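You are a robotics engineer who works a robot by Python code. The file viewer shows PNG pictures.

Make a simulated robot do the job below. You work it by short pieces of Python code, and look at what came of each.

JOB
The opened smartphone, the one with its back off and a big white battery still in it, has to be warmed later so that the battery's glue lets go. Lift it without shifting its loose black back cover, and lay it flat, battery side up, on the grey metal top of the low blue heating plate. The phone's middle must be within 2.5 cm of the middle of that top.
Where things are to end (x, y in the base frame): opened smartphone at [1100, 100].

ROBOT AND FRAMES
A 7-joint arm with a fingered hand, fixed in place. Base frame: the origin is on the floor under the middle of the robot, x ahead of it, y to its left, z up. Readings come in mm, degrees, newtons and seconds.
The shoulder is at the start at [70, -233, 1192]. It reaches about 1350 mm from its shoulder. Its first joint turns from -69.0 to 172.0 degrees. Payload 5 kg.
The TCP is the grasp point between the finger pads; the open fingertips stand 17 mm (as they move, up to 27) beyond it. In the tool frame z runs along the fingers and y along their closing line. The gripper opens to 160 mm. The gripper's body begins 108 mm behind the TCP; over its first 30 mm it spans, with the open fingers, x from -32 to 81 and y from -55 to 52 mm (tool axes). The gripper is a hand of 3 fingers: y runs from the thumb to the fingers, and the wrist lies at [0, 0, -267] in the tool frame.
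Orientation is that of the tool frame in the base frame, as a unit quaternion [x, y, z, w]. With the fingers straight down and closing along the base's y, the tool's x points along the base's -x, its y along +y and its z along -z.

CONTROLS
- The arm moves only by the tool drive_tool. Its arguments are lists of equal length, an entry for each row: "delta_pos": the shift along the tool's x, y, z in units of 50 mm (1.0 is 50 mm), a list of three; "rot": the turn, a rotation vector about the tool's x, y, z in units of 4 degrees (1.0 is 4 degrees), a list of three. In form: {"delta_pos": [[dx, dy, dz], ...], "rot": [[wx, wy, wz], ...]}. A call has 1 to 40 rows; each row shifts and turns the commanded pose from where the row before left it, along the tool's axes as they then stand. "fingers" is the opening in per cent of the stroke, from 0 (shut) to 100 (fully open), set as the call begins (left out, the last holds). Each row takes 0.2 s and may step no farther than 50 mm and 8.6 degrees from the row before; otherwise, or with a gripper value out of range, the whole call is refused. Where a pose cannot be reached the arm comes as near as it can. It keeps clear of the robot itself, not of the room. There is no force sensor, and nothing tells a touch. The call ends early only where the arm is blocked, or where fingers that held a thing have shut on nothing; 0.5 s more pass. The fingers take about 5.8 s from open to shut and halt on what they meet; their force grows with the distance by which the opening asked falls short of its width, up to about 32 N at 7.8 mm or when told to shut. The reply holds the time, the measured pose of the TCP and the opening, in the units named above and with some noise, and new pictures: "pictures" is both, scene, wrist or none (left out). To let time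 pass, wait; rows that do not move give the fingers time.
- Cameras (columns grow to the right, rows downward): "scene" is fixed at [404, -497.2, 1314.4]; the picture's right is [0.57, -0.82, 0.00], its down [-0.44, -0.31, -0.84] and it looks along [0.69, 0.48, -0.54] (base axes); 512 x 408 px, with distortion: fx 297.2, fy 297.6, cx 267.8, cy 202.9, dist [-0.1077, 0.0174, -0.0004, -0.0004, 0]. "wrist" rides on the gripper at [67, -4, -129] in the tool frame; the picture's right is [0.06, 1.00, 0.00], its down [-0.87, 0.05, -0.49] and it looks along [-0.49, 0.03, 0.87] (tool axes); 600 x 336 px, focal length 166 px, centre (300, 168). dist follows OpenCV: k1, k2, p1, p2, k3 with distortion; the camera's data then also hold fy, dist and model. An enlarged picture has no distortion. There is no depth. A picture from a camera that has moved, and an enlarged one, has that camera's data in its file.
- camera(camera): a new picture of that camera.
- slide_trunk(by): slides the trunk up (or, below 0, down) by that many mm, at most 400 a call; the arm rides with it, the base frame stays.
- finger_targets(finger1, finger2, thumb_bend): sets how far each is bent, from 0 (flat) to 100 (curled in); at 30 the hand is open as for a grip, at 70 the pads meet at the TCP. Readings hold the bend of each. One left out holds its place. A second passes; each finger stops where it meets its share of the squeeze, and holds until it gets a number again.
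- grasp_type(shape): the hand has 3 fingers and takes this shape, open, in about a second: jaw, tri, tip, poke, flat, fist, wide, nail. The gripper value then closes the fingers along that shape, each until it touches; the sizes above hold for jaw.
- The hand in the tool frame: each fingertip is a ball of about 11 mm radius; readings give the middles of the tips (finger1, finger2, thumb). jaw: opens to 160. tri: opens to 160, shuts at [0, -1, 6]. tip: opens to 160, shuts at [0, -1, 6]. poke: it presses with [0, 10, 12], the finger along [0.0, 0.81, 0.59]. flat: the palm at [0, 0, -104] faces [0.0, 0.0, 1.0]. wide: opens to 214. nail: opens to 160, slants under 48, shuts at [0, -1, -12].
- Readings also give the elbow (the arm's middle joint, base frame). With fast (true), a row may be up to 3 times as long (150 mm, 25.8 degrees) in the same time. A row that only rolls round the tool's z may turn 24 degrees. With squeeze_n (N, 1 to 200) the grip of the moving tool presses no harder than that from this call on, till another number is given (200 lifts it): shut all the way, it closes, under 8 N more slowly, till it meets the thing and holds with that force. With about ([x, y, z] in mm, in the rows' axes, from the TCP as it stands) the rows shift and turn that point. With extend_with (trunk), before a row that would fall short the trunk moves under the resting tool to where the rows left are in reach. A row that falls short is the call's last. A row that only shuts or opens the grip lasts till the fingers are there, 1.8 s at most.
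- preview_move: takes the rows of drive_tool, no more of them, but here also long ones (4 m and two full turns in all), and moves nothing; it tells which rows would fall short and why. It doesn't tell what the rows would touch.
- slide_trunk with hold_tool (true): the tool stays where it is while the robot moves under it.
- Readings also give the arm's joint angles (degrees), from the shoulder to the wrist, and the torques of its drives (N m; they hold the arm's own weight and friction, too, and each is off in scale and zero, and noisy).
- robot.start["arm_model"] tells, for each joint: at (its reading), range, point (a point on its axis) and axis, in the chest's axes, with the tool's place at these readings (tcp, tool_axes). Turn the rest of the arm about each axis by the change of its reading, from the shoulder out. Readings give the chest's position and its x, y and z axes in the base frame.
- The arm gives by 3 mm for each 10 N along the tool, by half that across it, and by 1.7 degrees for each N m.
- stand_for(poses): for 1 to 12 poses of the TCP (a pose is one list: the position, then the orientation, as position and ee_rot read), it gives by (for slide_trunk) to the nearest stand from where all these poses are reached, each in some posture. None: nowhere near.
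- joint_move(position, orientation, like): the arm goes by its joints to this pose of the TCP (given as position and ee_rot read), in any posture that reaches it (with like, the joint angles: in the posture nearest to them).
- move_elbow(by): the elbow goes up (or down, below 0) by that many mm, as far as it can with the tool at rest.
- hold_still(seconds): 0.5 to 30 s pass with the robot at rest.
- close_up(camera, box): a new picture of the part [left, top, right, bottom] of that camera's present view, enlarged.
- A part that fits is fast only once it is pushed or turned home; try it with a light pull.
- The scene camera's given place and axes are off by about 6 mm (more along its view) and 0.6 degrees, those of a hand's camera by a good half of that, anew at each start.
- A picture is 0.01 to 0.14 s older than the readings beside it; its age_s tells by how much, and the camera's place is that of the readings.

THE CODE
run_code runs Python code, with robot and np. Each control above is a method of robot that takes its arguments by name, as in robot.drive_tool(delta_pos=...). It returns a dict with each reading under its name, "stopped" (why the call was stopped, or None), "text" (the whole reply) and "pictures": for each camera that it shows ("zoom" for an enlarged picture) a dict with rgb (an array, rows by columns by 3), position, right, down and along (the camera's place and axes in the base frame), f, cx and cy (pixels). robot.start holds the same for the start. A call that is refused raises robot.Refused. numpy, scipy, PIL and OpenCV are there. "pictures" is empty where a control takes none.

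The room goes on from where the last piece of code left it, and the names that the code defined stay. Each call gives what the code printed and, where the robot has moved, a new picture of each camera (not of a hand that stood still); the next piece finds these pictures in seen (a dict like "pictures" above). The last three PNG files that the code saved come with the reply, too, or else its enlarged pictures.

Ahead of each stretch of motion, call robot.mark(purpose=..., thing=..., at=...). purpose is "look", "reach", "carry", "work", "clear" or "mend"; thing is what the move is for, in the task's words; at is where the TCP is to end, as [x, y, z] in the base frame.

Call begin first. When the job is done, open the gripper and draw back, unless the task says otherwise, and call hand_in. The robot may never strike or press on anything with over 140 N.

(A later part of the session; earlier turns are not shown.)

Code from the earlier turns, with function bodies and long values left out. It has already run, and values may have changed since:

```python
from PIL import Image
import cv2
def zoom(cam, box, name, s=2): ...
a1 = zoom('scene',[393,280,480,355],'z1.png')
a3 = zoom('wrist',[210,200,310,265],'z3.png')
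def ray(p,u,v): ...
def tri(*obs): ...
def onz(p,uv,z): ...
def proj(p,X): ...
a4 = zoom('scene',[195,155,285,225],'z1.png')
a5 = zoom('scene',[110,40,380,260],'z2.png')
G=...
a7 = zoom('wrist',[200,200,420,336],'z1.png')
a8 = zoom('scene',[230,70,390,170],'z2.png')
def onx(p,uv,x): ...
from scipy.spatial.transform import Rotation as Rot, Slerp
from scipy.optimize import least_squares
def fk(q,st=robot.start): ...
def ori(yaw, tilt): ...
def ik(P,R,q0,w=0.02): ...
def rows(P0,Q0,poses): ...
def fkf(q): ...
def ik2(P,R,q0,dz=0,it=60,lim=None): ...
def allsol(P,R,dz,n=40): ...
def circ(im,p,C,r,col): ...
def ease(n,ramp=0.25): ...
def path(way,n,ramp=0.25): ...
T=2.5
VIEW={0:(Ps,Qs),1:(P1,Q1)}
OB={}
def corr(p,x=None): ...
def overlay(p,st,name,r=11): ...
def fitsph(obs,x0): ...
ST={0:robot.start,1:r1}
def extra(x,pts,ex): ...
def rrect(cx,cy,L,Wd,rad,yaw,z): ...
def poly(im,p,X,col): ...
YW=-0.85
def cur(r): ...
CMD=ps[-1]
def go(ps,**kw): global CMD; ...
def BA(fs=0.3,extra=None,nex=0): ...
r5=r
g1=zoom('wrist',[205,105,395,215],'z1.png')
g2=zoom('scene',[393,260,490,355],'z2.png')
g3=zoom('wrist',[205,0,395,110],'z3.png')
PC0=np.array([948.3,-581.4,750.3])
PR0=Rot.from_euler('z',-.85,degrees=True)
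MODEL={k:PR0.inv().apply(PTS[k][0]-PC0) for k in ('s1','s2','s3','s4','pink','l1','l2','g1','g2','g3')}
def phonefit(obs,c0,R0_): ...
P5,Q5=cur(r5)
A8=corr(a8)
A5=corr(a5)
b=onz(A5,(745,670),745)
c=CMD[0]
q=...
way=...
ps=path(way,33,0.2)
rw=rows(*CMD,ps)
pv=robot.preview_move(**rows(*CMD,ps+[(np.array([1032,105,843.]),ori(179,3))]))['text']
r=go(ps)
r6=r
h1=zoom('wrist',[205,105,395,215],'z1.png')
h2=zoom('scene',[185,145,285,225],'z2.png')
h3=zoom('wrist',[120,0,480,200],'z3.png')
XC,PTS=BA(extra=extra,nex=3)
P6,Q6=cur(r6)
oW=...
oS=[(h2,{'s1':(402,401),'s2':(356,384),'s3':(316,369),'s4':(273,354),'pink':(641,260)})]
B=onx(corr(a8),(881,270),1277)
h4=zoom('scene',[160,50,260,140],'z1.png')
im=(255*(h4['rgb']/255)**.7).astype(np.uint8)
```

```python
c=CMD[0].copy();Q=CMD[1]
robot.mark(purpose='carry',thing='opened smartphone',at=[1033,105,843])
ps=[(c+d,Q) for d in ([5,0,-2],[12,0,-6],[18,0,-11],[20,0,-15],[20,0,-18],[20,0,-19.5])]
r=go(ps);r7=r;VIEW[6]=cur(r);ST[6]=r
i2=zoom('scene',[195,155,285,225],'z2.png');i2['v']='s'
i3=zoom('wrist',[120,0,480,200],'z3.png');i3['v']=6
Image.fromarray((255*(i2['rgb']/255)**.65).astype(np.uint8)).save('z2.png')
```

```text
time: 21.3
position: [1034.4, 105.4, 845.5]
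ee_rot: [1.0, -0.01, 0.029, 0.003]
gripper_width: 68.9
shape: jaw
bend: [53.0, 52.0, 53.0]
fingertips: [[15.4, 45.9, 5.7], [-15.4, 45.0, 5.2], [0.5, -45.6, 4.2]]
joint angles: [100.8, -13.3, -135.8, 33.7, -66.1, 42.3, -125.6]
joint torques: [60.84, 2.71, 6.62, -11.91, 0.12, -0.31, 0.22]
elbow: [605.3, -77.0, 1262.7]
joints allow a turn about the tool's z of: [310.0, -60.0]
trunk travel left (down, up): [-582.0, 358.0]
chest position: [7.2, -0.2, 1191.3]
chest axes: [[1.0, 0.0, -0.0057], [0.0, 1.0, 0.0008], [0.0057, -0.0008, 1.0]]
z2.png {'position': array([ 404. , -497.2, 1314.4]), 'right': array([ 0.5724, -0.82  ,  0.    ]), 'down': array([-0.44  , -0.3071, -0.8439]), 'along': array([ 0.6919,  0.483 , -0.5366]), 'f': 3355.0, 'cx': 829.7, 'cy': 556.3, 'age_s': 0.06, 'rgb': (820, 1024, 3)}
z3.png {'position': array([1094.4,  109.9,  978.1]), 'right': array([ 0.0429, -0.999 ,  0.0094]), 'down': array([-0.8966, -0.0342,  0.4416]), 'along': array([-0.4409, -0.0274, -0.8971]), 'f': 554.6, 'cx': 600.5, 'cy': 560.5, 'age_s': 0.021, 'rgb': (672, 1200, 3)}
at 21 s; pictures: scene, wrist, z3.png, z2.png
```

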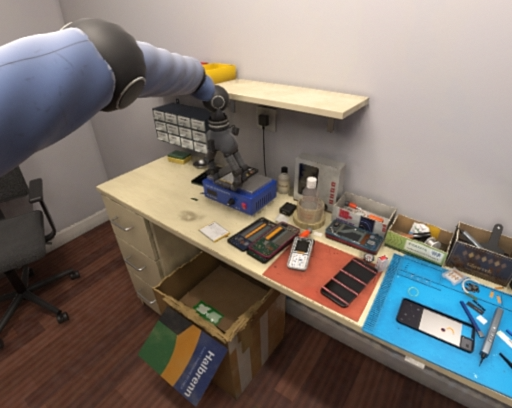

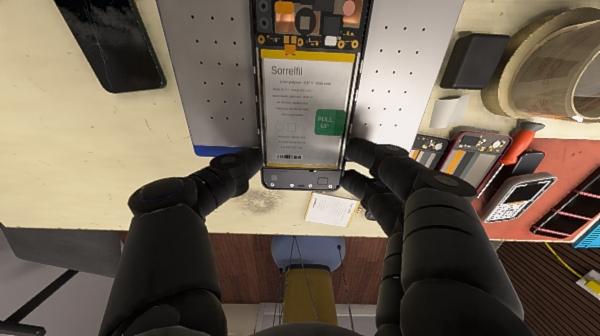

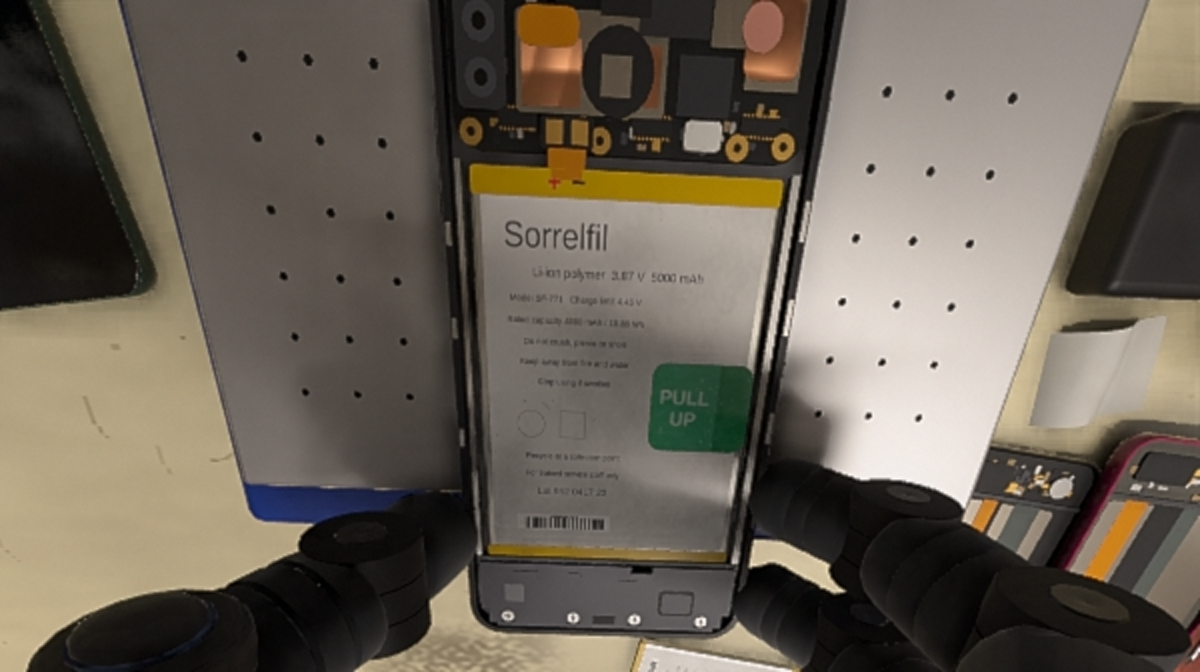

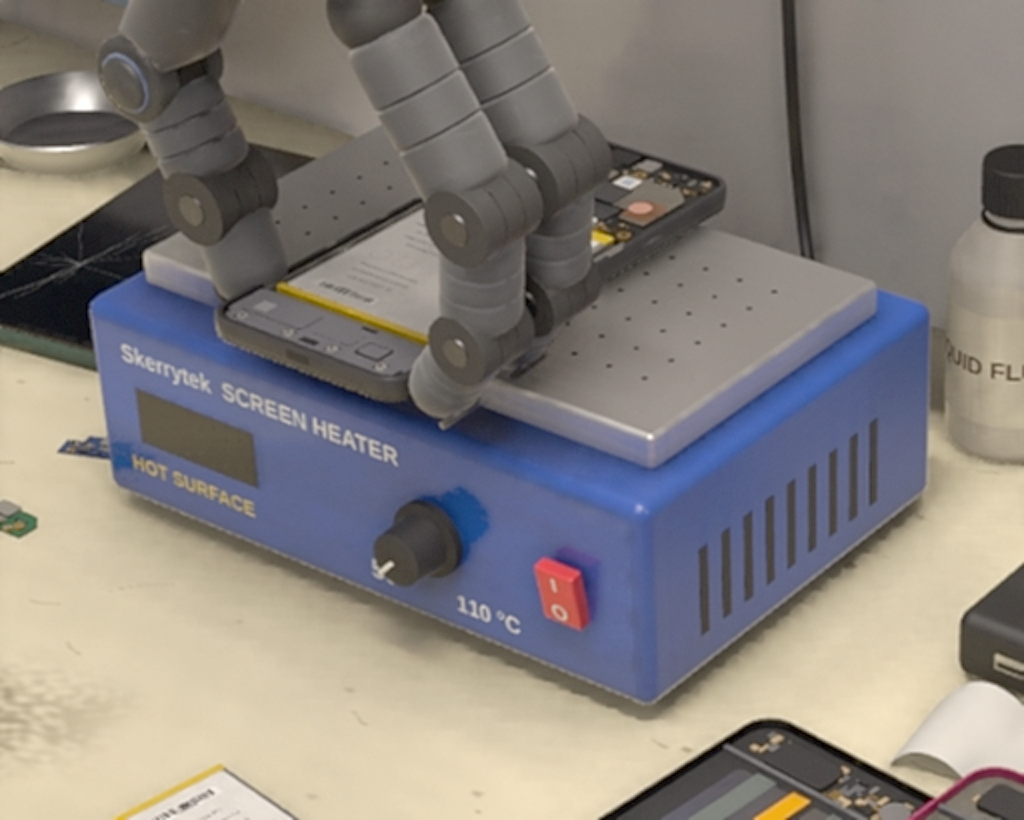

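```python
for k,uv in [('h_nl',(305.5,392)),('h_nr',(918.5,418)),('h_fl',(241.5,56)),('h_fr',(1012.5,98)),('h_5r',(990,174.5)),('h_5l',(257,137)),('h_n3',(818,413.5))]: OB[k].append((i3,uv))
OB['q_s1']=[(i2,(381,367)),(i3,(700.5,621.5))];OB['q_s4']=[(i2,(241,317)),(i3,(508,615.5))];OB['q_pink']=[(i2,(642,208)),(i3,(763,26))]
XC,PTS=BA(extra=extra,nex=3)
for k in PTS:
    if k[:2] in('h_','q_'):print(k,*PTS[k])
pc,pr=phonefit([(i3,{'s1':(700.5,621.5),'s4':(508,615.5),'g1':(783,147),'g2':(736.5,148),'g3':(471,131),'pink':(763,26)}),(i2,{'s1':(381,367),'s2':(332,349),'s3':(288,333),'s4':(241,317),'pink':(642,208)})],[1088,105,830],Rot.from_euler('z',180,degrees=True))
j=zoom('scene',[222,172,258,200],'z1.png');Image.fromarray((255*(j['rgb']/255)**.65).astype(np.uint8)).save('z1.png')
```

```text
rms 0.51 cal [-3.21 -4.94 -2.63 -0.16  0.22 -0.13  0.57 -0.68  8.    0.24 -0.25  0.12
 -0.08 -0.26] ex [-0.64  0.54 -0.37] 
 [[-0.11 -0.15 -1.18 -0.07  0.09 -0.03]
 [-0.76  0.15 -0.03  0.01 -0.04  0.02]
 [ 1.04  0.25  0.75  0.07 -0.15 -0.  ]
 [-0.53 -0.25 -0.3  -0.04  0.12 -0.08]
 [ 0.    0.    0.    0.    0.   -0.  ]
 [-0.58 -0.23  0.05 -0.02  0.09 -0.01]
 [ 0.06  0.28  0.4   0.05 -0.    0.08]]
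h_nl [1068.35  183.45  826.8 ] [0.6 0.5 1.2]
h_nr [1068.56   27.15  827.04] [0.5 0.4 1.1]
h_fl [1133.43  183.45  826.78] [0.6 0.6 1.3]
h_fr [1133.58   27.1   826.84] [0.5 0.4 1.2]
h_5r [1120.58   27.34  827.13] [0.5 0.4 1.2]
h_5l [1120.26  183.31  827.04] [0.6 0.7 1.4]
h_n3 [1068.51   53.35  827.09] [0.5 0.4 1.2]
q_s1 [1012.83   78.84  839.99] [0.6 0.5 1.1]
q_s4 [1012.38  132.55  839.63] [0.6 0.5 1.1]
q_pink [1139.15   82.4   836.99] [0.6 0.4 1.2]
phone [1089.   105.6  831.7] [-179.95   -0.76    0.39] rms 0.64
z1.png {'position': array([ 404. , -497.2, 1314.4]), 'right': array([ 0.5724, -0.82  ,  0.    ]), 'down': array([-0.44  , -0.3071, -0.8439]), 'along': array([ 0.6919,  0.483 , -0.5366]), 'f': 7859.0, 'cx': 1249.5, 'cy': 857.9, 'age_s': 0.06, 'rgb': (820, 1024, 3)}
at 21 s; pictures: z1.png
```

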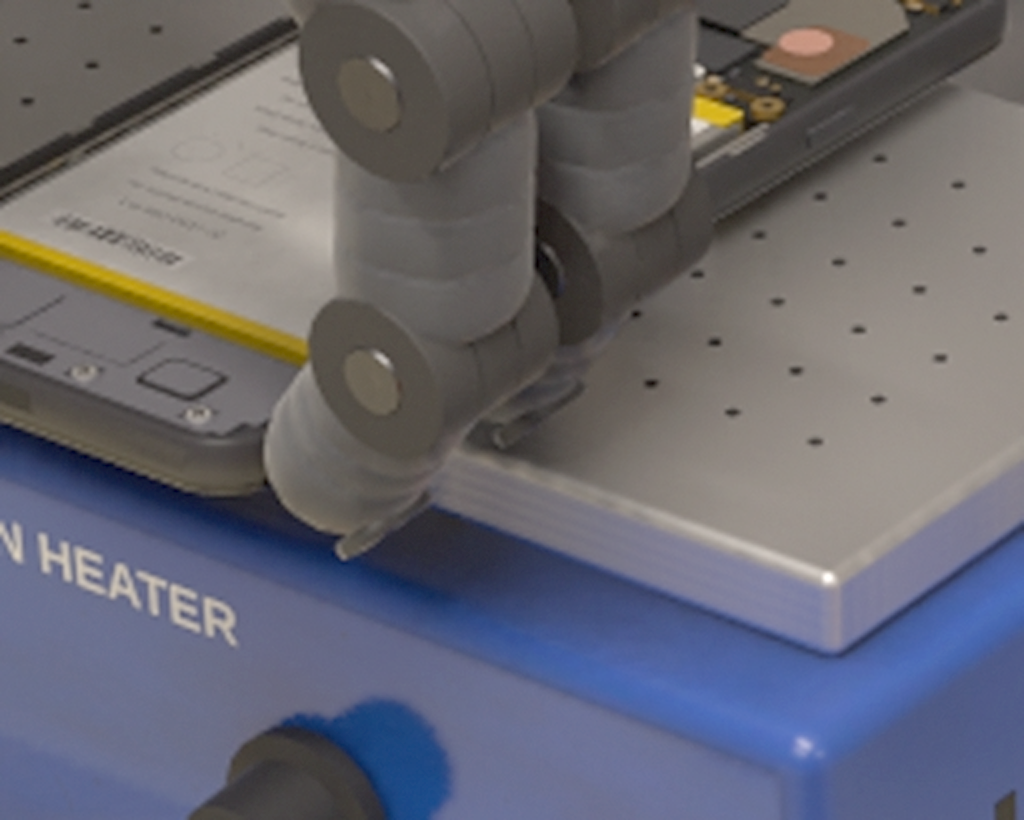

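```python
robot.mark(purpose='carry',thing='opened smartphone',at=[1034,105,845])
r=go([CMD]*2,squeeze_n=4)
k1=zoom('scene',[195,155,285,225],'z1.png')
robot.mark(purpose='clear',thing='opened smartphone',at=[1034,105,846])
c=CMD[0].copy();Q=CMD[1]
r=go([(c+[0,0,1],Q),(c+[0,0,2],Q),(c+[0,0,2.5],Q),(c+[0,0,3],Q)],fingers=58);r8=r
k2=zoom('scene',[195,155,285,225],'z2.png');k2['v']='s'
k3=zoom('wrist',[120,0,480,200],'z3.png')
```

```text
time: 22.1
position: [1034.4, 105.6, 845.7]
ee_rot: [1.0, -0.009, 0.03, 0.002]
gripper_width: 70.6
shape: jaw
bend: [52.0, 52.0, 53.0]
fingertips: [[15.4, 45.9, 5.7], [-15.7, 47.5, 5.7], [-0.3, -46.7, 5.2]]
joint angles: [100.8, -13.2, -135.5, 34.0, -66.0, 42.0, -125.5]
joint torques: [60.7, 3.26, 8.13, -11.55, 0.08, -0.68, 0.05]
elbow: [605.4, -78.5, 1266.6]
joints allow a turn about the tool's z of: [310.0, -60.0]
trunk travel left (down, up): [-582.0, 358.0]
chest position: [7.1, -0.1, 1191.2]
chest axes: [[1.0, 0.0001, -0.0056], [-0.0001, 1.0, 0.0007], [0.0056, -0.0007, 1.0]]
z1.png {'position': array([ 404. , -497.2, 1314.4]), 'right': array([ 0.5724, -0.82  ,  0.    ]), 'down': array([-0.44  , -0.3071, -0.8439]), 'along': array([ 0.6919,  0.483 , -0.5366]), 'f': 3355.0, 'cx': 829.7, 'cy': 556.3, 'age_s': 0.103, 'rgb': (820, 1024, 3)}
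time: 23.9
position: [1030.7, 106.5, 847.1]
ee_rot: [1.0, -0.009, 0.03, 0.002]
gripper_width: 92.8
shape: jaw
bend: [47.0, 47.0, 47.0]
fingertips: [[15.3, 57.5, 6.3], [-15.1, 56.4, 6.8], [0.4, -58.0, 5.2]]
joint angles: [101.1, -12.6, -134.8, 35.0, -65.9, 41.2, -125.2]
joint torques: [63.16, 2.07, 7.59, -12.56, 0.09, -0.65, 0.03]
elbow: [606.4, -82.9, 1273.2]
joints allow a turn about the tool's z of: [310.0, -60.0]
trunk travel left (down, up): [-582.0, 358.0]
chest position: [7.6, -0.1, 1191.2]
chest axes: [[1.0, 0.0, -0.0059], [0.0, 1.0, 0.0008], [0.0059, -0.0008, 1.0]]
z2.png {'position': array([ 404. , -497.2, 1314.4]), 'right': array([ 0.5724, -0.82  ,  0.    ]), 'down': array([-0.44  , -0.3071, -0.8439]), 'along': array([ 0.6919,  0.483 , -0.5366]), 'f': 3355.0, 'cx': 829.7, 'cy': 556.3, 'age_s': 0.078, 'rgb': (820, 1024, 3)}
z3.png {'position': array([1092. ,  110.1,  980. ]), 'right': array([ 0.0439, -0.999 ,  0.006 ]), 'down': array([-0.8967, -0.0367,  0.441 ]), 'along': array([-0.4404, -0.0248, -0.8975]), 'f': 554.6, 'cx': 600.5, 'cy': 560.5, 'age_s': 0.039, 'rgb': (672, 1200, 3)}
at 24 s; pictures: scene, wrist, z1.png, z2.png, z3.png
```

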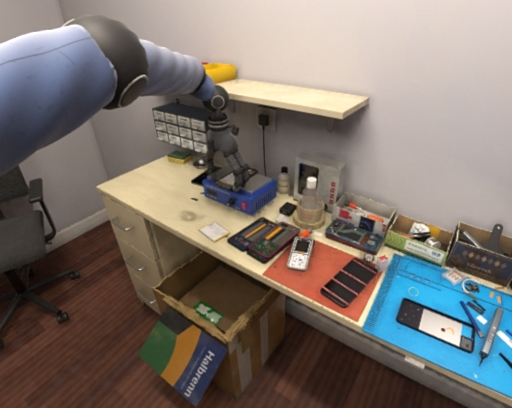

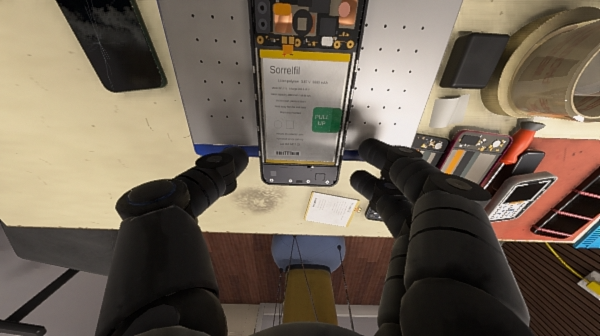

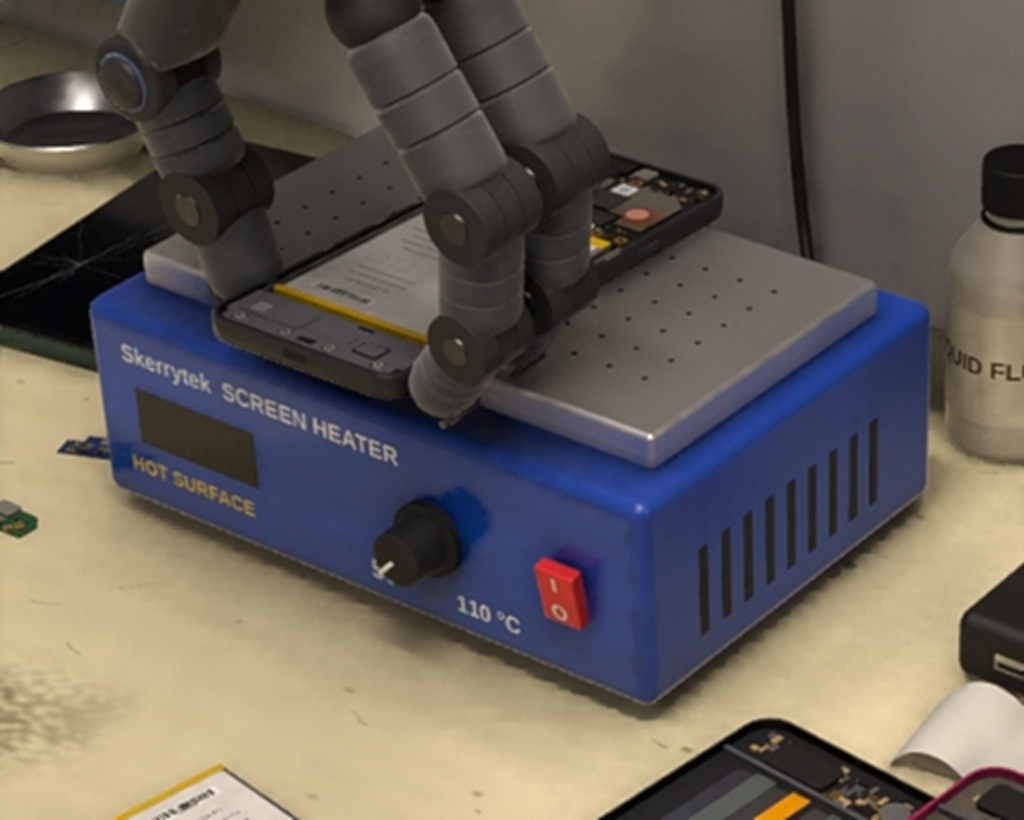

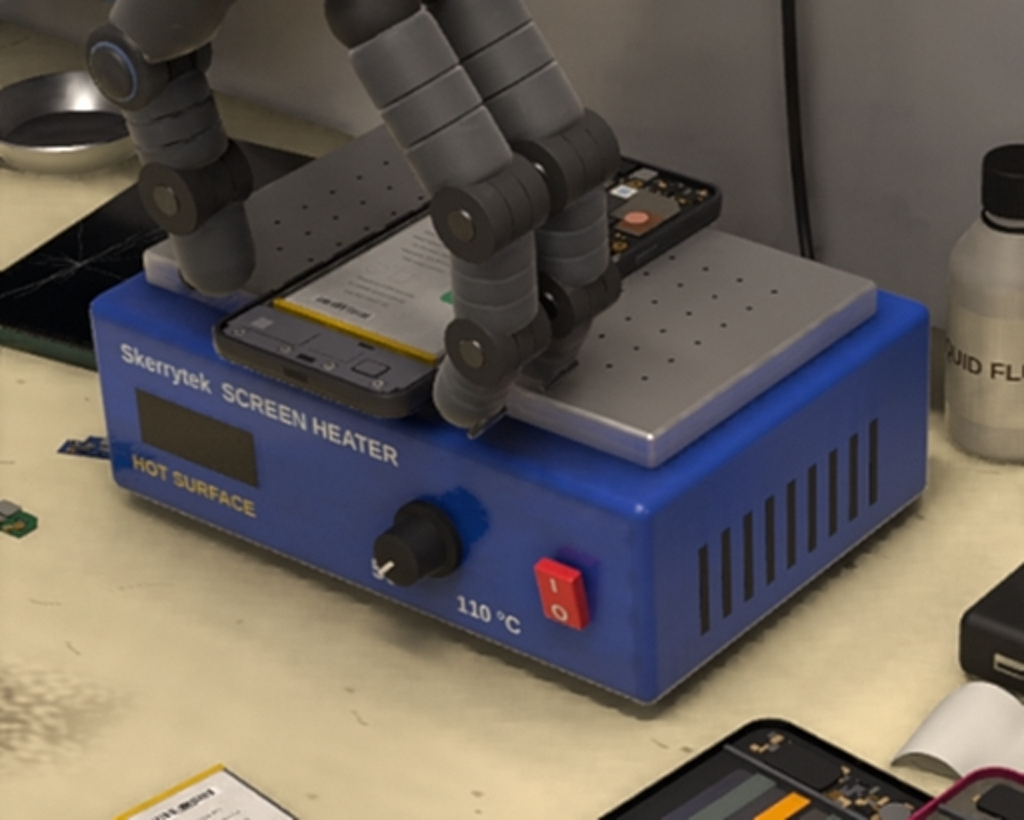

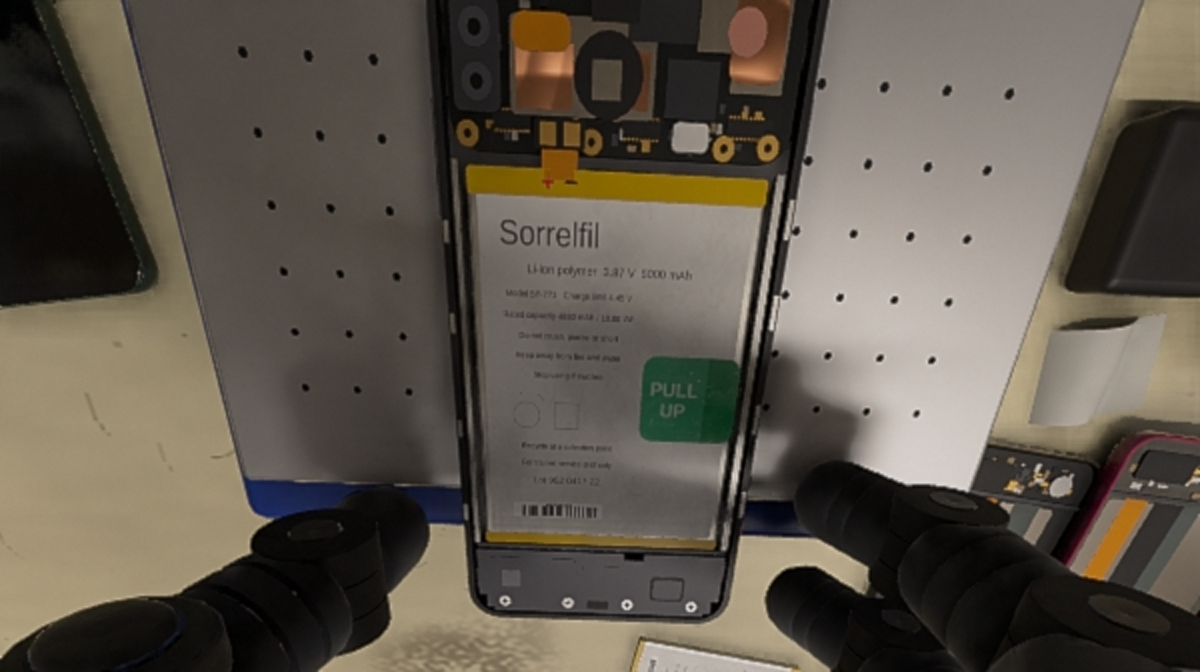

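```python
c=CMD[0].copy()
ps=path([[*c,179,3],[1018,105,860,179,3.5],[950,105,882,179,4],[860,105,920,179,4]],9,0.3)
pv=robot.preview_move(**rows(*CMD,ps))['text'];assert 'every row' in pv
robot.mark(purpose='clear',thing='opened smartphone',at=[860,105,920])
r=go(ps,fingers=100);r9=r;VIEW[7]=cur(r)
m1=zoom('scene',[195,155,285,225],'z1.png');m1['v']='s'
m2=zoom('scene',[393,280,480,355],'z2.png')
m3=zoom('scene',[110,40,380,260],'z3.png')
```

```text
time: 26.6
position: [858.7, 106.0, 923.4]
ee_rot: [0.999, -0.009, 0.035, 0.0]
gripper_width: 159.9
shape: jaw
bend: [30.0, 30.0, 30.0]
fingertips: [[14.8, 90.0, 6.1], [-14.8, 90.8, 6.0], [1.0, -91.7, 4.5]]
joint angles: [112.7, 4.3, -116.3, 80.2, -68.6, 22.1, -103.2]
joint torques: [58.19, 3.28, 17.61, -7.71, 0.09, -0.41, 0.07]
elbow: [596.8, -240.5, 1390.8]
joints allow a turn about the tool's z of: [280.0, -90.0]
trunk travel left (down, up): [-582.0, 358.0]
chest position: [5.6, -1.1, 1191.2]
chest axes: [[1.0, 0.0, -0.0053], [0.0, 1.0, 0.0015], [0.0053, -0.0015, 1.0]]
z1.png {'position': array([ 404. , -497.2, 1314.4]), 'right': array([ 0.5724, -0.82  ,  0.    ]), 'down': array([-0.44  , -0.3071, -0.8439]), 'along': array([ 0.6919,  0.483 , -0.5366]), 'f': 3355.0, 'cx': 829.7, 'cy': 556.3, 'age_s': 0.099, 'rgb': (820, 1024, 3)}
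z2.png {'position': array([ 404. , -497.2, 1314.4]), 'right': array([ 0.5724, -0.82  ,  0.    ]), 'down': array([-0.44  , -0.3071, -0.8439]), 'along': array([ 0.6919,  0.483 , -0.5366]), 'f': 2797.4, 'cx': -1186.7, 'cy': -745.1, 'age_s': 0.099, 'rgb': (820, 1024, 3)}
z3.png {'position': array([ 404. , -497.2, 1314.4]), 'right': array([ 0.5724, -0.82  ,  0.    ]), 'down': array([-0.44  , -0.3071, -0.8439]), 'along': array([ 0.6919,  0.483 , -0.5366]), 'f': 1046.6, 'cx': 600.9, 'cy': 611.1, 'age_s': 0.099, 'rgb': (820, 1024, 3)}
at 27 s; pictures: scene, wrist, z1.png, z2.png, z3.png
```

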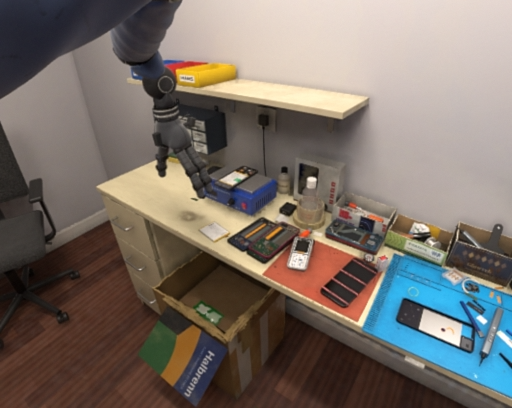

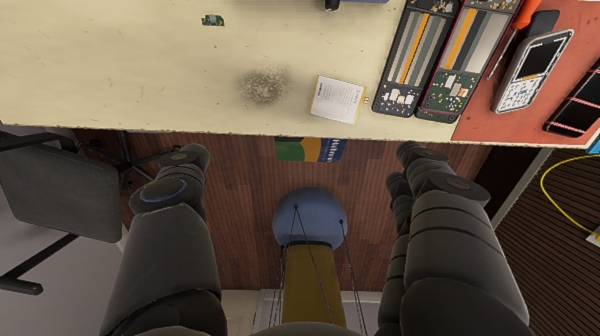

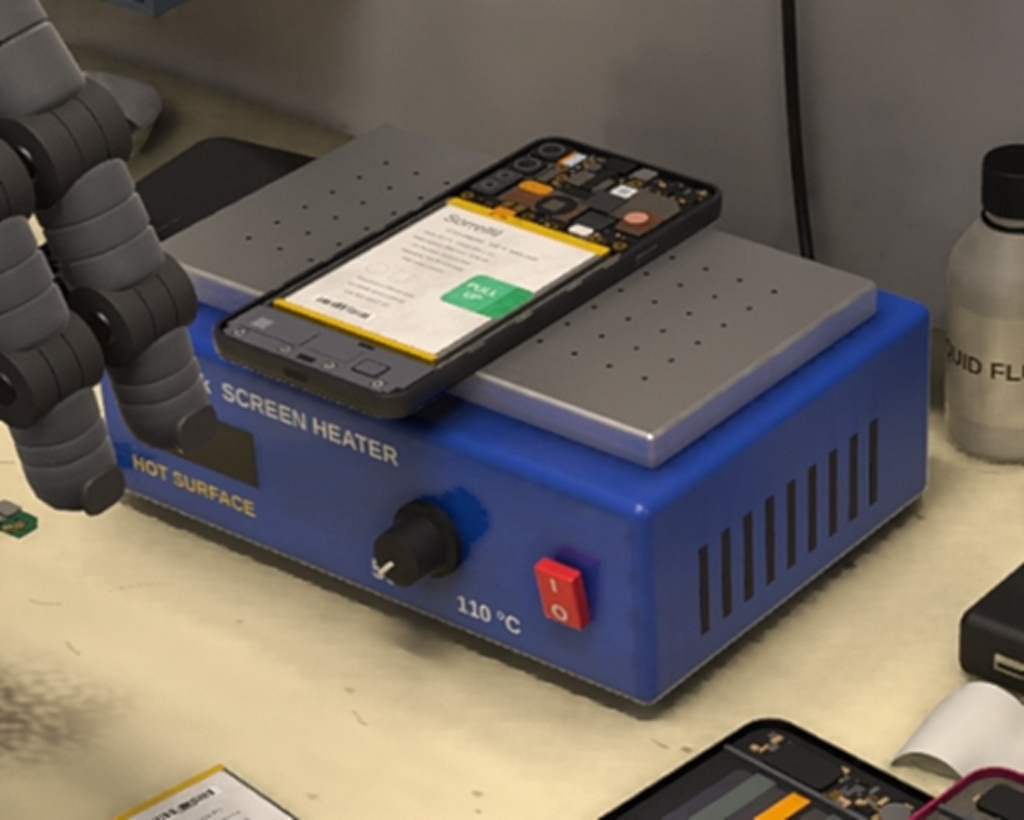

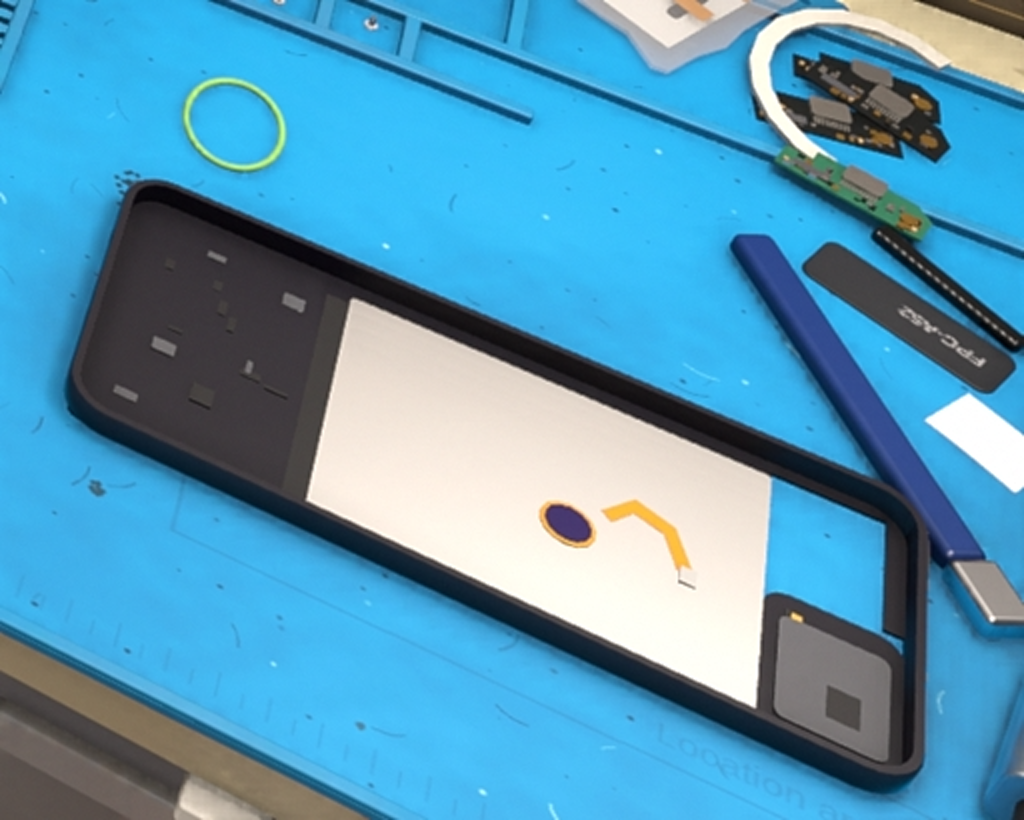

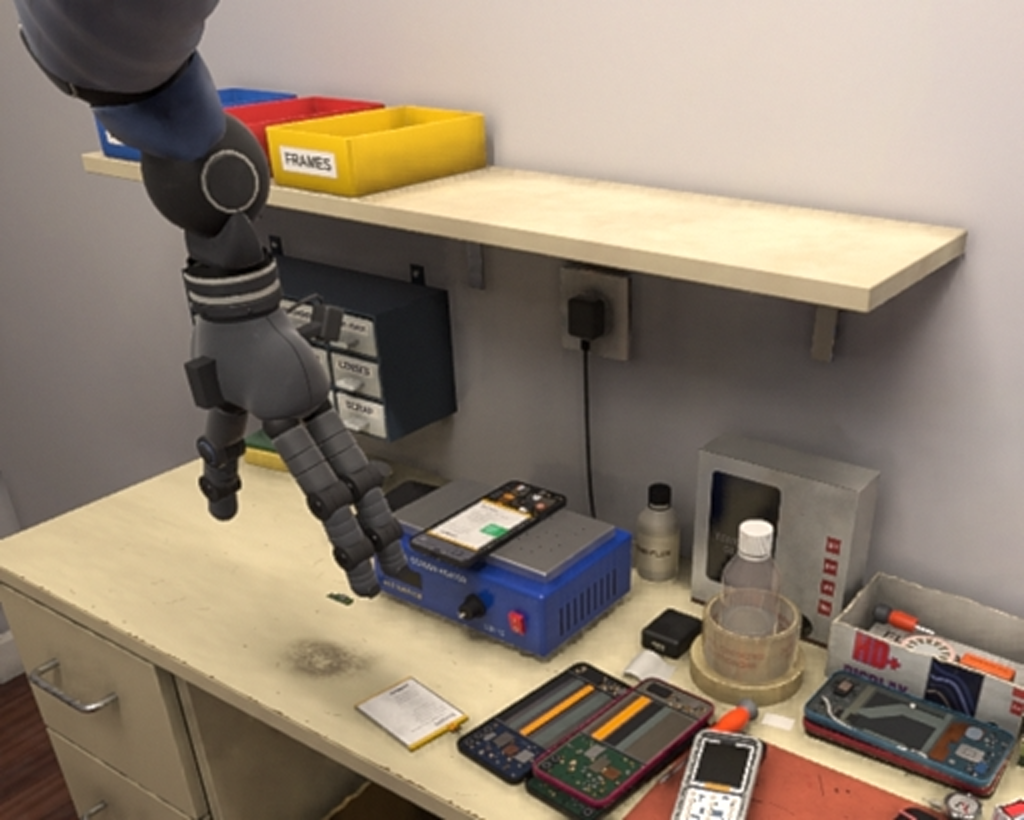

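```python
VIEW[8]=cur(r8);k3['v']=8
pc,pr=phonefit([(m1,{'s1':(378,383),'s2':(329,365),'s3':(286,349),'s4':(238,331),'pink':(637,218)}),(k3,{'s1':(691,607),'s4':(505,601),'g1':(767.5,148),'g3':(467.5,132.5),'pink':(748,31)})],[1088,105,827],Rot.from_euler('z',180,degrees=True))
mid=np.mean([PTS[k][0] for k in('h_nl','h_nr','h_fl','h_fr')],0);print(mid,np.linalg.norm((pc-mid)[:2]),np.linalg.norm(pc[:2]-[1100,100]))
for sl in ((slice(240,410),slice(100,220)),(slice(600,760),slice(770,910))):
    print(cv2.phaseCorrelate(a1['rgb'][sl].mean(2),m2['rgb'][sl].mean(2)))
```

```text
phone [1087.7  107.2  827.4] [-179.71   -0.25   -0.35] rms 1.67
[1100.98    105.2875  826.865 ] 13.415047812313917 14.266360422069821
((0.004413719784729153, 0.11118662876242524), 0.9356678461343578)
((-0.013727237777970913, 0.09776375305173701), 0.9838586328057706)
at 27 s; pictures: none, as the robot has not moved
```

Request:
hand_in()

```text
Handed in.
```

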